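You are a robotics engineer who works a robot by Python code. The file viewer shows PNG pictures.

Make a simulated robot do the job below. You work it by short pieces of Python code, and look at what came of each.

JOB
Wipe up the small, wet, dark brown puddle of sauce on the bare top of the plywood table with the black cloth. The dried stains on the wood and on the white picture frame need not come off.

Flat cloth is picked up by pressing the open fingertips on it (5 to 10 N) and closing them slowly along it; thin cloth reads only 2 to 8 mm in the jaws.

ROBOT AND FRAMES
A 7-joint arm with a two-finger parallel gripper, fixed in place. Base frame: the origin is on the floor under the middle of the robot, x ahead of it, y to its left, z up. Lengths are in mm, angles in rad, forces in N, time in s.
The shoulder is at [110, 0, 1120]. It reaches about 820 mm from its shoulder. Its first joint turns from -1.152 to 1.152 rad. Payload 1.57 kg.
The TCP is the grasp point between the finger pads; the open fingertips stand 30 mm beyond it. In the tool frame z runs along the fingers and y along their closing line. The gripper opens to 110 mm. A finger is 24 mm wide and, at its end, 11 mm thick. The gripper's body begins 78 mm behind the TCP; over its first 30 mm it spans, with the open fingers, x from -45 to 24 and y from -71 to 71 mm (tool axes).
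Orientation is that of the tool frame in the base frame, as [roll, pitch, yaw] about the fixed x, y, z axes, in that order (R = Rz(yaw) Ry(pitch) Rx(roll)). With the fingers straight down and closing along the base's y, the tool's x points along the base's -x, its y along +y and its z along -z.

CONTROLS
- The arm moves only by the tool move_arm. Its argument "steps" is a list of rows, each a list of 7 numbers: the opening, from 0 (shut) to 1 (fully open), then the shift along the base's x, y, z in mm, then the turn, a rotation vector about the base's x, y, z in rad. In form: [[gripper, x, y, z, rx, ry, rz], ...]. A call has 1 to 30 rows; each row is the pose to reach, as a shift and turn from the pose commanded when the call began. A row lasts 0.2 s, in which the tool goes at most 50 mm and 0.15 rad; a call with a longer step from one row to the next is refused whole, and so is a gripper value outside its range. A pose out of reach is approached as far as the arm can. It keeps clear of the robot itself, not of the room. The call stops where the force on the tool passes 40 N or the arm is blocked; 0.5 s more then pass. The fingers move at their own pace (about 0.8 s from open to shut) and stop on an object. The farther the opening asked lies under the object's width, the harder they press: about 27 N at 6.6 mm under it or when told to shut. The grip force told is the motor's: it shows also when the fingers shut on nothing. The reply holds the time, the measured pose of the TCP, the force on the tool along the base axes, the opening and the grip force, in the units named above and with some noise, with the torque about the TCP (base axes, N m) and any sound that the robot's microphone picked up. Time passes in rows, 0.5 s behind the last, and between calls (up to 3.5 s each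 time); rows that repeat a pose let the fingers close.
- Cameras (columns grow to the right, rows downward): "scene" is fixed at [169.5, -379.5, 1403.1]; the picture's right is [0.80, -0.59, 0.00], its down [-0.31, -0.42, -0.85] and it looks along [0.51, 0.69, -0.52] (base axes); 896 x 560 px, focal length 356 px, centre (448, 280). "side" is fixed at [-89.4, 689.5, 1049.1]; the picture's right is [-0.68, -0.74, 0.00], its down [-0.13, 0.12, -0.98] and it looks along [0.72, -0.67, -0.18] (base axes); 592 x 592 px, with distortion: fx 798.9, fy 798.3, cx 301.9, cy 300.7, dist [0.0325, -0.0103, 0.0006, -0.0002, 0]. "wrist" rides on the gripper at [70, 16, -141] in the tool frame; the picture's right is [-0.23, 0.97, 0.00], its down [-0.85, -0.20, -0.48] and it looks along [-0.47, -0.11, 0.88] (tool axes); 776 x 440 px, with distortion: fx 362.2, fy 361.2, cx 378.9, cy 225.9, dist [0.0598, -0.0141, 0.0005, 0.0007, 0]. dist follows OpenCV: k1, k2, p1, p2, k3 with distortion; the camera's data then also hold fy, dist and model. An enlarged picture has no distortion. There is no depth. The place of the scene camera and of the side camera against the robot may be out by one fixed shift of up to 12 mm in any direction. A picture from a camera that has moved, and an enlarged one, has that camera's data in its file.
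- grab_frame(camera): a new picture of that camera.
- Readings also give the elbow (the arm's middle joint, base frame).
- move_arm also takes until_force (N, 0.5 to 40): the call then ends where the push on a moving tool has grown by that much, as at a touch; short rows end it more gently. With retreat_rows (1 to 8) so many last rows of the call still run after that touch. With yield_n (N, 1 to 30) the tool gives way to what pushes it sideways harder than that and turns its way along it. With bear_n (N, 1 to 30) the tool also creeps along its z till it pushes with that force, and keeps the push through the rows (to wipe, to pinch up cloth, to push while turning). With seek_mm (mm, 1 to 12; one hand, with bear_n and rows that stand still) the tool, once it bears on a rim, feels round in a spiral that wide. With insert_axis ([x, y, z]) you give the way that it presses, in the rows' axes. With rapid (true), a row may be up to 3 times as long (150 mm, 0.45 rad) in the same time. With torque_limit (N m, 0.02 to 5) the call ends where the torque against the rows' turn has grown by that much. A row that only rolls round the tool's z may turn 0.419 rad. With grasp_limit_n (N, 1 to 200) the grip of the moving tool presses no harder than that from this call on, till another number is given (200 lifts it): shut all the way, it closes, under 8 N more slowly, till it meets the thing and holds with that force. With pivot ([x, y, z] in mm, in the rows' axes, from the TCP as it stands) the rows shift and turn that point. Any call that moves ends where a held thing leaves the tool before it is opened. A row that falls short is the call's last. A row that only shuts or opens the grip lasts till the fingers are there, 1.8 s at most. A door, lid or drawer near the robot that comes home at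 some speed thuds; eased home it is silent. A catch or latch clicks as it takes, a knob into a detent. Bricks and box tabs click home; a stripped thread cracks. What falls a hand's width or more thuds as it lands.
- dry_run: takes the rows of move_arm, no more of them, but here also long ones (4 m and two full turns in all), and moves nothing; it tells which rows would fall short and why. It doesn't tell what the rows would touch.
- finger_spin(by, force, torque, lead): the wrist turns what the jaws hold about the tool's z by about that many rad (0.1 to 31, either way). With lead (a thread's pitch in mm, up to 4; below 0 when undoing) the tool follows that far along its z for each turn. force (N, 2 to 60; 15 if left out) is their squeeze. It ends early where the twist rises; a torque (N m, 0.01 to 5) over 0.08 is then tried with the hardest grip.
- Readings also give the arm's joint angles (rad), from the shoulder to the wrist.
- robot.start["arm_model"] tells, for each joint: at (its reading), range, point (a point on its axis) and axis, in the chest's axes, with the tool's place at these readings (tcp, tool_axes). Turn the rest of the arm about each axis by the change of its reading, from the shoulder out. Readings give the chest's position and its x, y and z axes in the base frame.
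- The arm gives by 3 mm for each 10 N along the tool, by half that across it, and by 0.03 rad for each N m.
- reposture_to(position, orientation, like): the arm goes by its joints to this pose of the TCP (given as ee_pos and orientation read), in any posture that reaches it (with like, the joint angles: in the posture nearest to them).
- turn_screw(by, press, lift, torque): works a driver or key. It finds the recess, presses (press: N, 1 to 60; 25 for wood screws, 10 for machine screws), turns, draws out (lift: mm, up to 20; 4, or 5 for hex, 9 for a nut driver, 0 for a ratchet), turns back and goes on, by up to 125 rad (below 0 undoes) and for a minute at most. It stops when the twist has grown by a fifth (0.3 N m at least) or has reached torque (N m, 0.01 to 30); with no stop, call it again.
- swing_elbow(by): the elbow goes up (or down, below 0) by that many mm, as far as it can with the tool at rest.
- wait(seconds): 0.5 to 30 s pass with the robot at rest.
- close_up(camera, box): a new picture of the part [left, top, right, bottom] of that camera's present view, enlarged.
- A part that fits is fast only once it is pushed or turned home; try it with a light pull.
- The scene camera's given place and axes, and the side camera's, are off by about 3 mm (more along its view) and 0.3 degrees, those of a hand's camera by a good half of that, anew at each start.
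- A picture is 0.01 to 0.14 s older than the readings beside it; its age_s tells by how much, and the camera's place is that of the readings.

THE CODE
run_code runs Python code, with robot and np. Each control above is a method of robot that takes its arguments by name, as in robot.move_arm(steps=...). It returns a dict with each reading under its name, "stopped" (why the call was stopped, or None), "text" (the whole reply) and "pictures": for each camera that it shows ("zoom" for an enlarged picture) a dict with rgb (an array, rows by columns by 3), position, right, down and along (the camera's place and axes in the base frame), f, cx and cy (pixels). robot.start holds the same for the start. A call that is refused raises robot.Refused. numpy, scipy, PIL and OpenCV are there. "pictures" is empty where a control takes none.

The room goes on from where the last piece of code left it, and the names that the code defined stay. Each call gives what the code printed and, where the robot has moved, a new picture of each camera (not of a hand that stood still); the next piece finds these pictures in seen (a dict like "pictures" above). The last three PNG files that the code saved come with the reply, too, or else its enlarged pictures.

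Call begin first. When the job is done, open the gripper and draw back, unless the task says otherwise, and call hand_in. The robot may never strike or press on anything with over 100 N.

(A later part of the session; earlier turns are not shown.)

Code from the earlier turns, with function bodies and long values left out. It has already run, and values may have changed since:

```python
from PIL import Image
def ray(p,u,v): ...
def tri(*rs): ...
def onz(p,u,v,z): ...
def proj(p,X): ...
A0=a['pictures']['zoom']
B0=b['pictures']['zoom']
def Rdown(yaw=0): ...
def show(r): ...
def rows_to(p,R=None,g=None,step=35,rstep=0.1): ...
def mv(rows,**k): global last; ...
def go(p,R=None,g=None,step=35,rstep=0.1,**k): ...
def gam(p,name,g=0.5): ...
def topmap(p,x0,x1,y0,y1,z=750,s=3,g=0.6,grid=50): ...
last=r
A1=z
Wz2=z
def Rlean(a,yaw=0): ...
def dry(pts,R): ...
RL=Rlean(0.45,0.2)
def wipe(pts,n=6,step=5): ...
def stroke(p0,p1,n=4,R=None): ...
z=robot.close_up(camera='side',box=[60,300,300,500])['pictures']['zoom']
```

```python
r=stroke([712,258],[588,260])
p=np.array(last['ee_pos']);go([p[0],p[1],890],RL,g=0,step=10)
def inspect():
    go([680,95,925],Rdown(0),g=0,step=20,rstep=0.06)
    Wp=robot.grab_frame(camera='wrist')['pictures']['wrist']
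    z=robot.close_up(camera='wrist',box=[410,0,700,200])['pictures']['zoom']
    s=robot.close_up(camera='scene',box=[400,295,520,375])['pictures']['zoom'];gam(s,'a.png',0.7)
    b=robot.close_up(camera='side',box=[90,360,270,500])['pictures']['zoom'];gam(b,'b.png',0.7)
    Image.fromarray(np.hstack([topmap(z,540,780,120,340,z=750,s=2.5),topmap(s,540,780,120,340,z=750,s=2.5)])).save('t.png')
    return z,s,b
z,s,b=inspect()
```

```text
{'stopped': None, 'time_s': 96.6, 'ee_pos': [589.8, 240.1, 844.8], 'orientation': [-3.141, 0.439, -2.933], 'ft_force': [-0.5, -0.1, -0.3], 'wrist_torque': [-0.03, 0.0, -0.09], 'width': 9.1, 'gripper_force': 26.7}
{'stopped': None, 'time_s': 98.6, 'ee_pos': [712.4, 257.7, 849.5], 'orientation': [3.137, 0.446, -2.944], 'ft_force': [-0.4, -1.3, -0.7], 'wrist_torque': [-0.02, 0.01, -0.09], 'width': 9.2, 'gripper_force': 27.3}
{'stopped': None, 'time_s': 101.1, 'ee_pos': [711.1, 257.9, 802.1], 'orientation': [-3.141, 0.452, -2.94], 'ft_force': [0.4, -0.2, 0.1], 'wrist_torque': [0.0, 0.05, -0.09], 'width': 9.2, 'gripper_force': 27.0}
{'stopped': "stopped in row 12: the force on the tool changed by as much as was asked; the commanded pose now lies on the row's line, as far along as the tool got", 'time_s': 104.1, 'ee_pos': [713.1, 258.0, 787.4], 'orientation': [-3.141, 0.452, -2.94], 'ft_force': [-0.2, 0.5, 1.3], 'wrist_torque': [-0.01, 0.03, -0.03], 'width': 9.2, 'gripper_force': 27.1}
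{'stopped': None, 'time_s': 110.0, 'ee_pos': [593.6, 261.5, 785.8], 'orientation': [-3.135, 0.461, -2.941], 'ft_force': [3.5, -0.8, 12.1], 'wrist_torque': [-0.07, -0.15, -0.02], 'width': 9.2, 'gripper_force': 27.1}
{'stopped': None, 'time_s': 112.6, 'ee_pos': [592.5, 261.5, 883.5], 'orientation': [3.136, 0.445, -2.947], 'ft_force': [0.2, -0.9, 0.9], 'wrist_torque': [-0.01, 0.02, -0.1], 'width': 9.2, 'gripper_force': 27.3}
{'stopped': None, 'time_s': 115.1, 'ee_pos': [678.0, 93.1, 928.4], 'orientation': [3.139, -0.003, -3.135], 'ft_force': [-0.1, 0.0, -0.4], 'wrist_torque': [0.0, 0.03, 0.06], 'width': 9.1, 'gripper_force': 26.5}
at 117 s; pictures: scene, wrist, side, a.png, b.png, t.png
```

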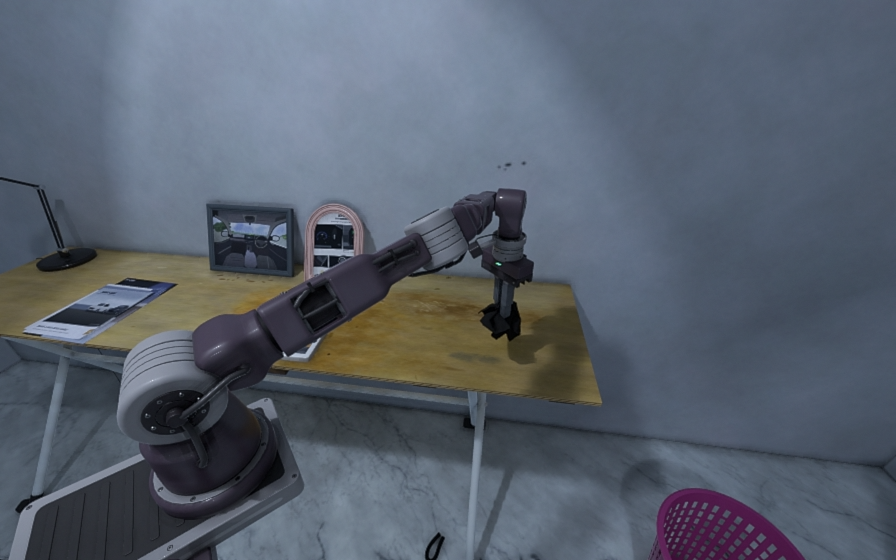

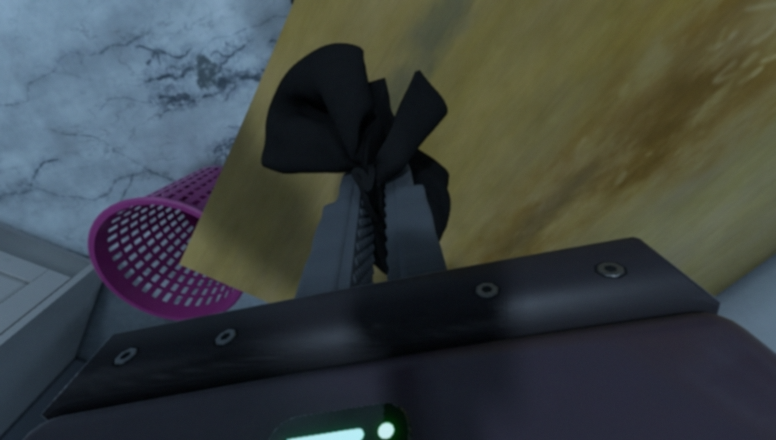

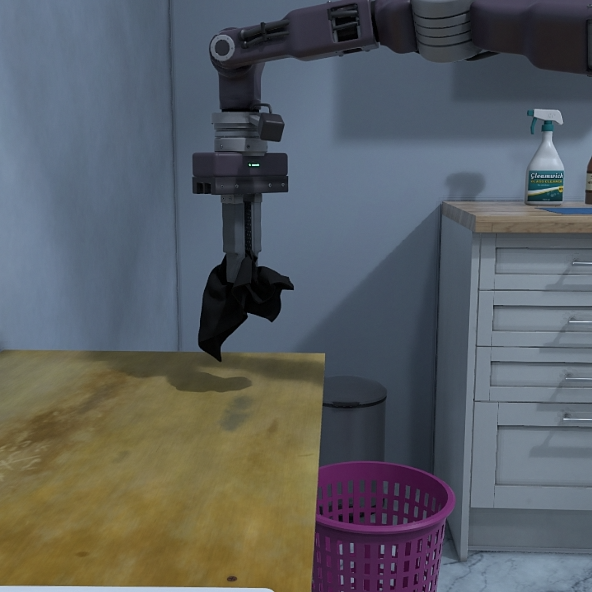

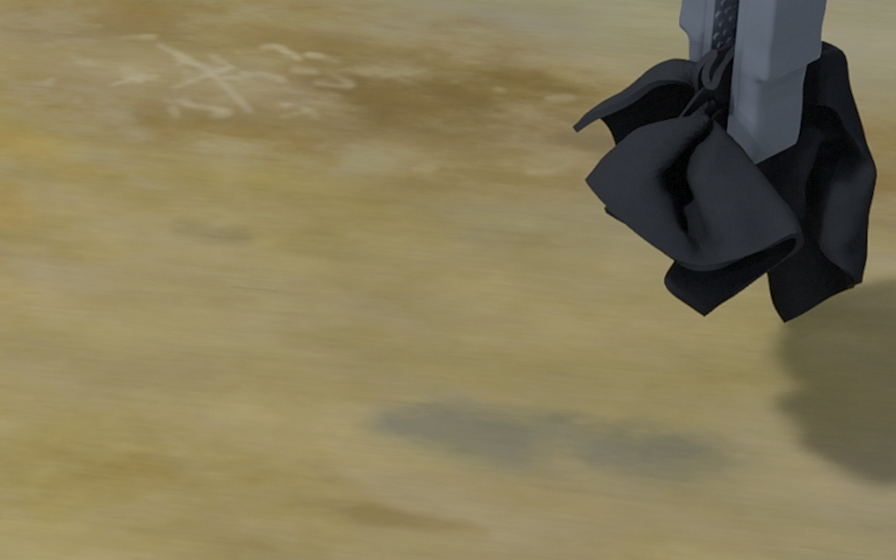

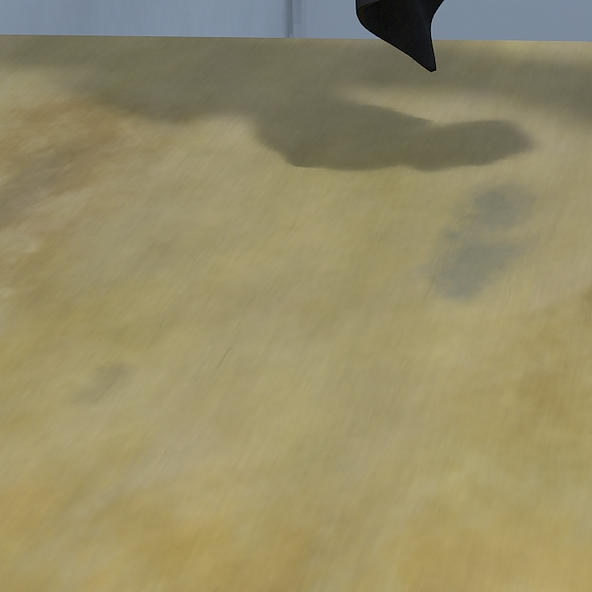

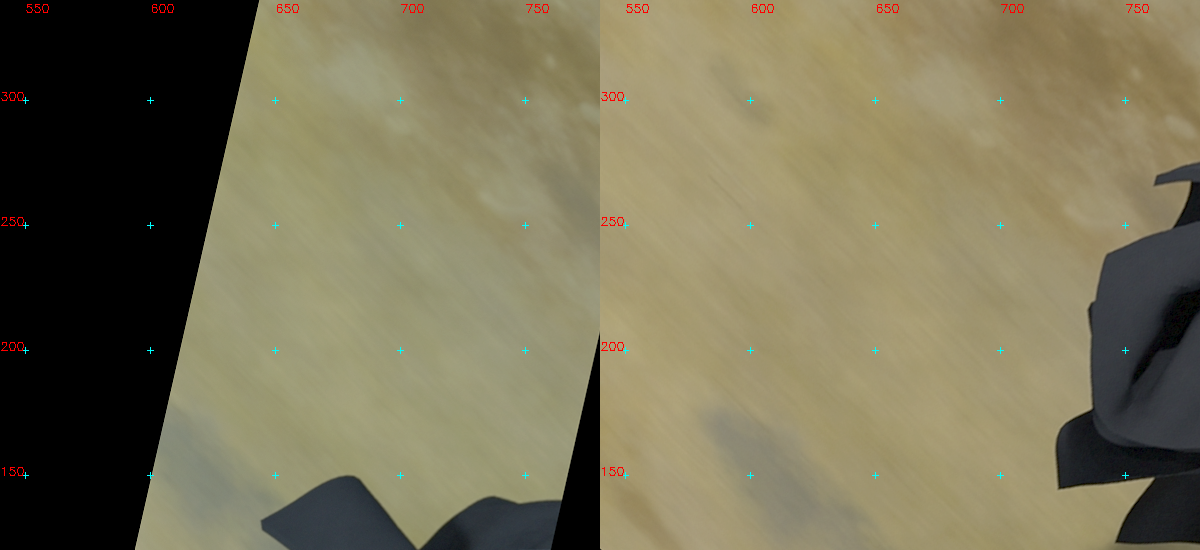

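```python
A2=robot.close_up(camera='scene',box=[320,280,500,400])['pictures']['zoom']
B2=robot.close_up(camera='side',box=[20,380,320,590])['pictures']['zoom']
def st(im,lo=None):
    im=im.astype(float);m=np.median(im,axis=(0,1));return np.clip(128+(im/m-1)*500,0,255).astype('uint8')
def tm(p): return topmap(p,520,760,120,340,z=750,s=2,g=1,grid=0)
Image.fromarray(np.vstack([np.hstack([st(tm(A0)),st(tm(A1)),st(tm(s))]),np.hstack([st(tm(B0)),st(tm(Wz2)),st(tm(b))])])).save('t.png')
```

```text
at 118 s; pictures: t.png
```

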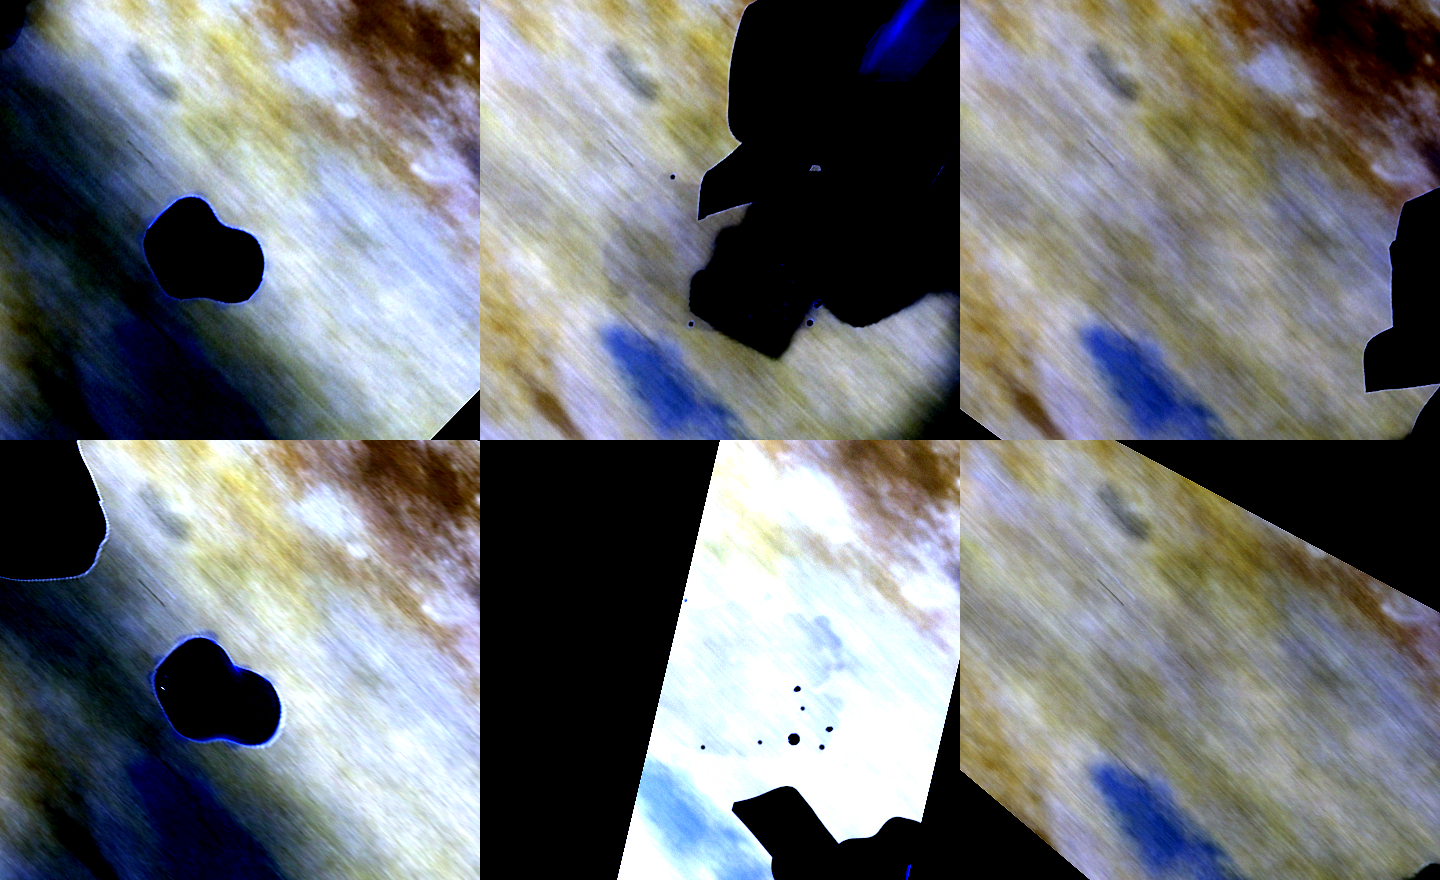

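```python
r=go([457,344,915],Rdown(0),g=0,step=18)
s=robot.close_up(camera='scene',box=[410,275,610,410])['pictures']['zoom'];gam(s,'s.png',0.7)
r=go([457,344,795],Rdown(0),g=0,step=8,until_force=3)
z=robot.close_up(camera='side',box=[20,380,320,590])['pictures']['zoom'];gam(z,'b.png')
z=robot.close_up(camera='scene',box=[320,280,500,400])['pictures']['zoom'];gam(z,'a.png')
```

```text
{'stopped': None, 'time_s': 122.1, 'ee_pos': [457.3, 345.6, 913.1], 'orientation': [3.141, -0.001, -3.14], 'ft_force': [0.7, 0.8, -0.3], 'wrist_torque': [0.03, -0.02, 0.04], 'width': 9.1, 'gripper_force': 27.1}
{'stopped': None, 'time_s': 128.3, 'ee_pos': [458.7, 344.9, 795.6], 'orientation': [-3.14, -0.001, 3.135], 'ft_force': [0.1, -0.1, 0.6], 'wrist_torque': [0.03, -0.02, 0.08], 'width': 9.1, 'gripper_force': 27.1}
at 129 s; pictures: scene, wrist, side, s.png, b.png, a.png
```

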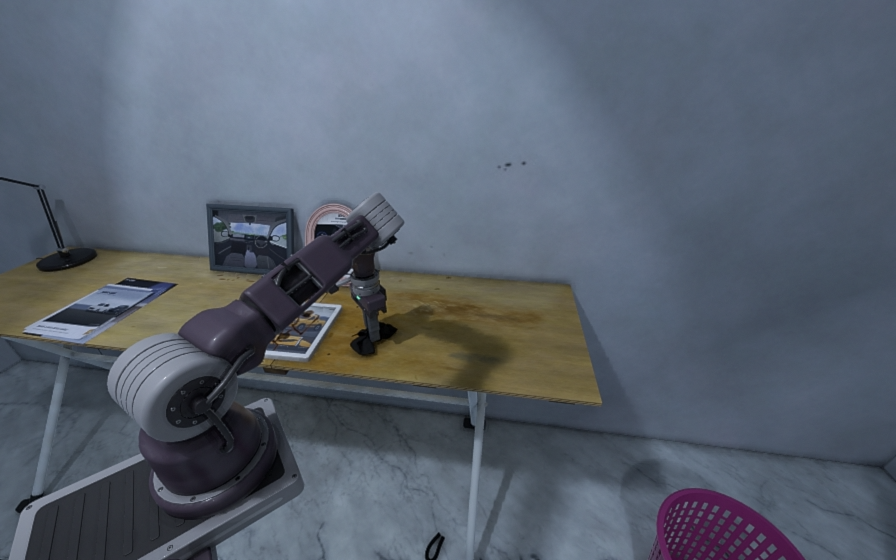

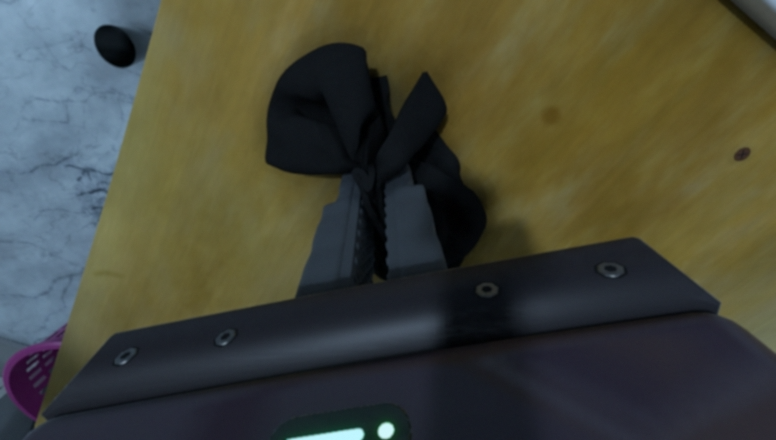

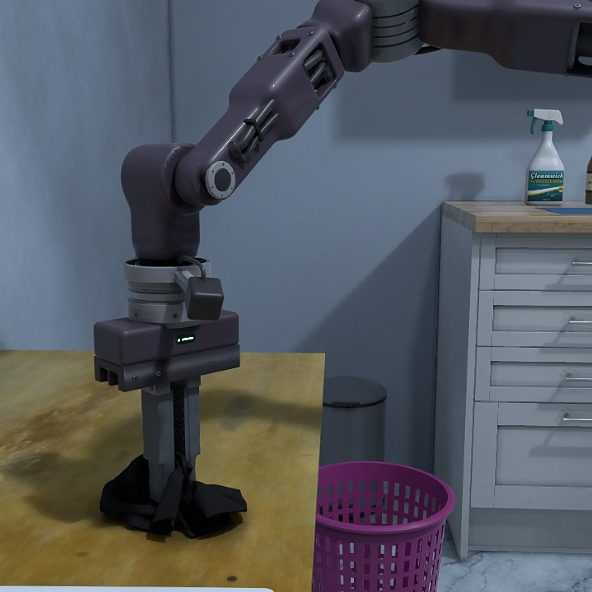

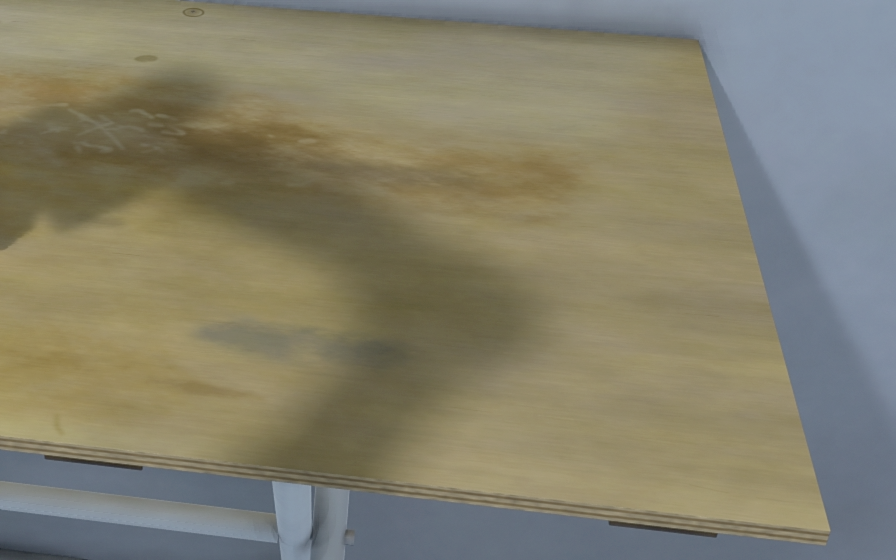

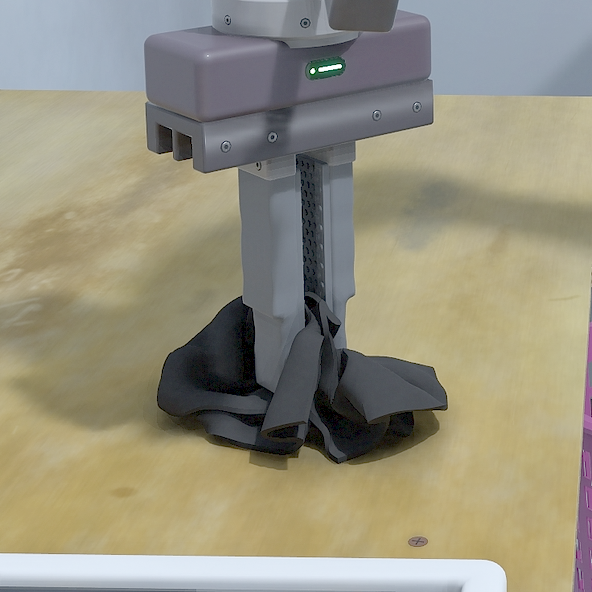

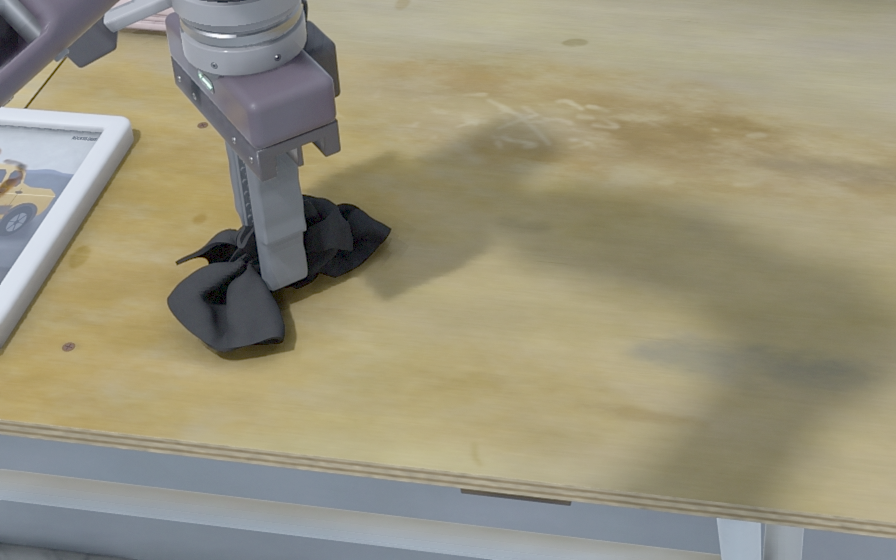

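```python
r=mv([[g,0,0,0,0,0,0] for g in np.linspace(0.12,0.7,12)]+[[0.7,0,0,0,0,0,0]]*3)
r=go([458,345,900],Rdown(0),g=0.7,step=10)
z=robot.close_up(camera='side',box=[20,380,320,590])['pictures']['zoom'];gam(z,'b.png')
z=robot.close_up(camera='scene',box=[320,280,500,400])['pictures']['zoom'];gam(z,'a.png')
```

```text
{'stopped': None, 'time_s': 139.9, 'ee_pos': [458.7, 344.9, 795.9], 'orientation': [-3.14, -0.001, 3.135], 'ft_force': [-1.1, 0.4, -0.9], 'wrist_torque': [-0.02, 0.03, 0.0], 'width': 77.0, 'gripper_force': 0.1}
{'stopped': None, 'time_s': 142.6, 'ee_pos': [456.4, 344.1, 898.8], 'orientation': [3.139, 0.0, -3.139], 'ft_force': [0.6, -0.2, -0.4], 'wrist_torque': [0.0, 0.02, 0.02], 'width': 77.0, 'gripper_force': 0.2}
at 143 s; pictures: scene, wrist, side, b.png, a.png
```

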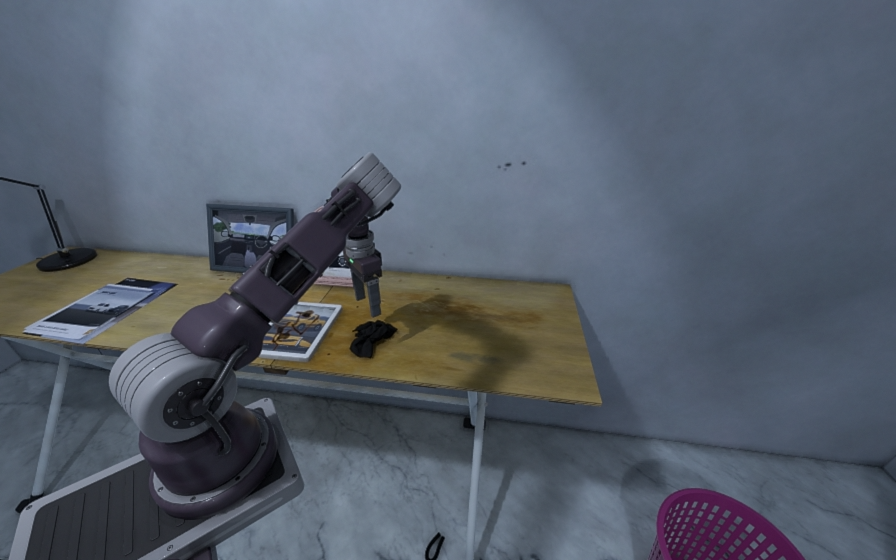

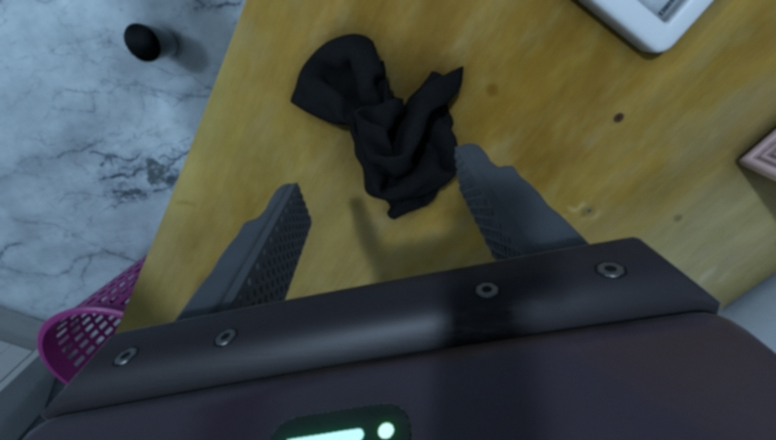

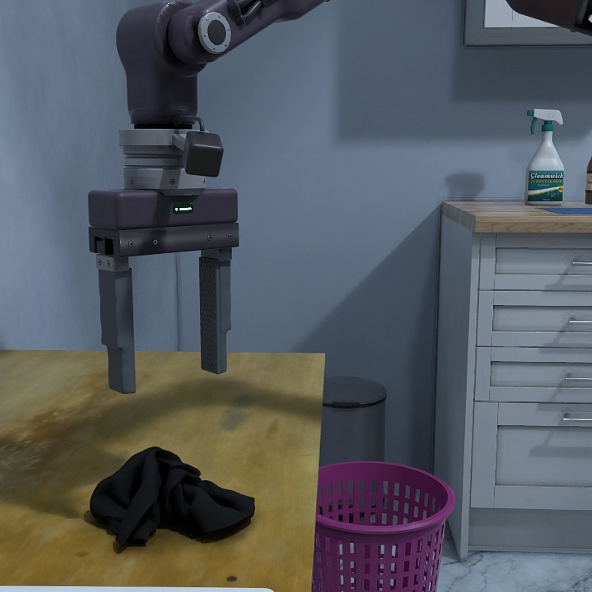

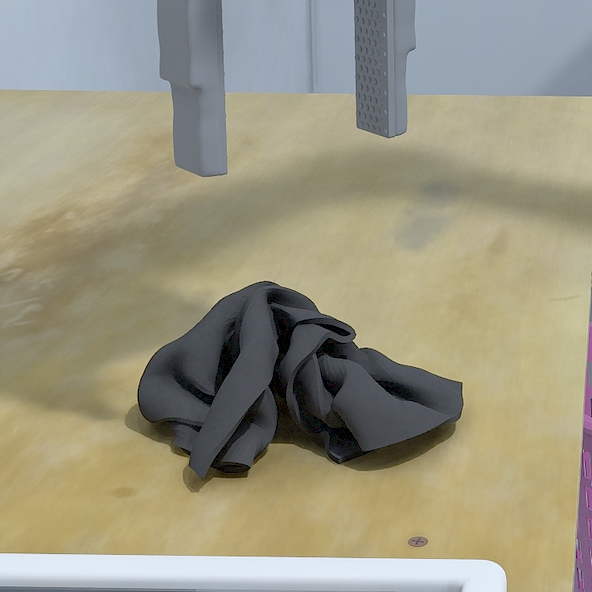

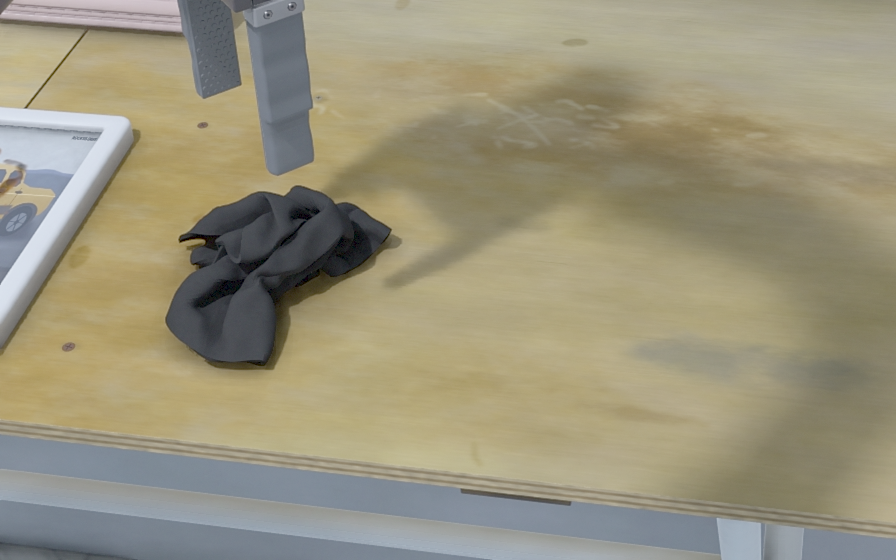

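```python
r=go([640,215,940],Rdown(0),g=1.0,step=25)
z=robot.close_up(camera='wrist',box=[220,0,560,230])['pictures']['zoom'];gam(z,'w.png',0.7)
r=go([330,290,1010],Rdown(0),g=1.0,step=25)
r=robot.wait(seconds=2);last=r
z=robot.close_up(camera='scene',box=[320,270,560,410])['pictures']['zoom'];gam(z,'a.png',0.7)
```

```text
{'stopped': None, 'time_s': 145.0, 'ee_pos': [638.5, 213.0, 938.6], 'orientation': [3.141, 0.0, -3.138], 'ft_force': [0.1, -0.7, 0.2], 'wrist_torque': [-0.04, -0.01, 0.0], 'width': 110.0, 'gripper_force': 0.0}
{'stopped': None, 'time_s': 148.3, 'ee_pos': [332.9, 292.1, 1012.4], 'orientation': [-3.139, 0.0, 3.134], 'ft_force': [0.3, 1.3, -0.5], 'wrist_torque': [0.01, 0.02, -0.01], 'width': 110.0, 'gripper_force': 0.0}
at 150 s; pictures: scene, wrist, side, w.png, a.png
```

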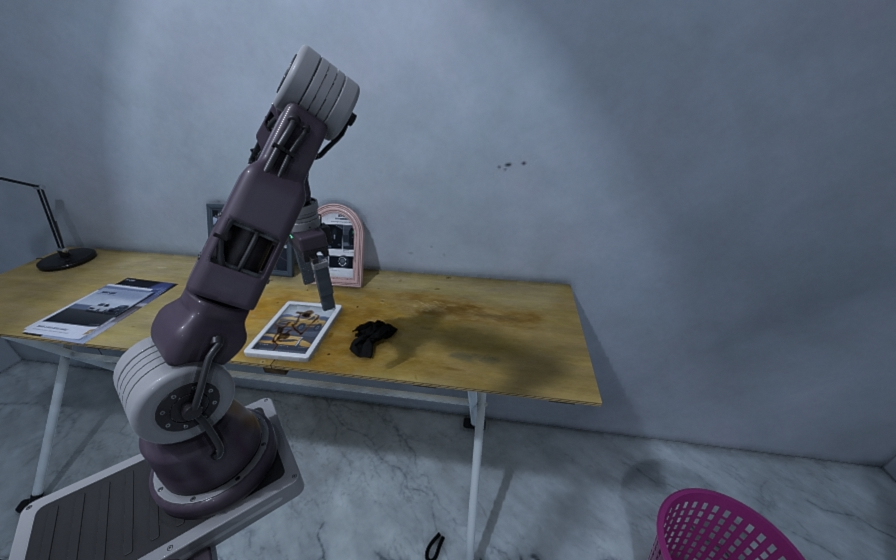

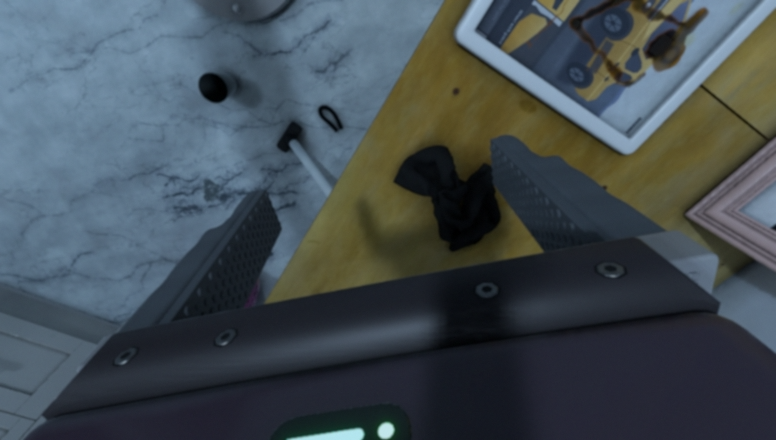

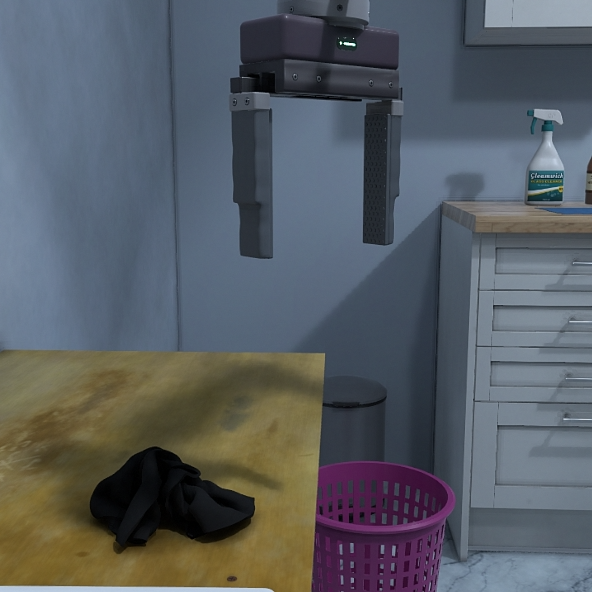

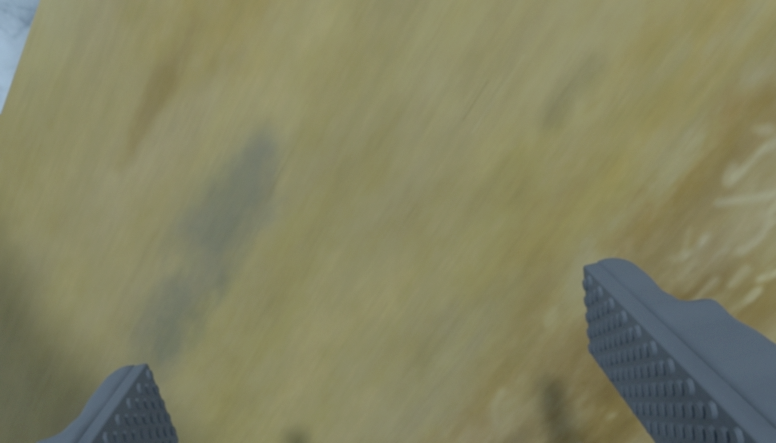

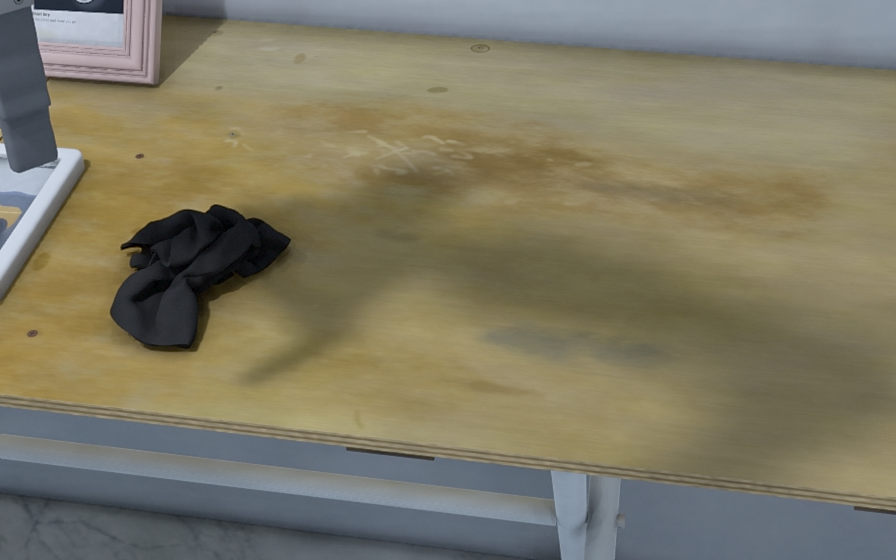

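Request:
hand_in()

```text
Handed in.
```

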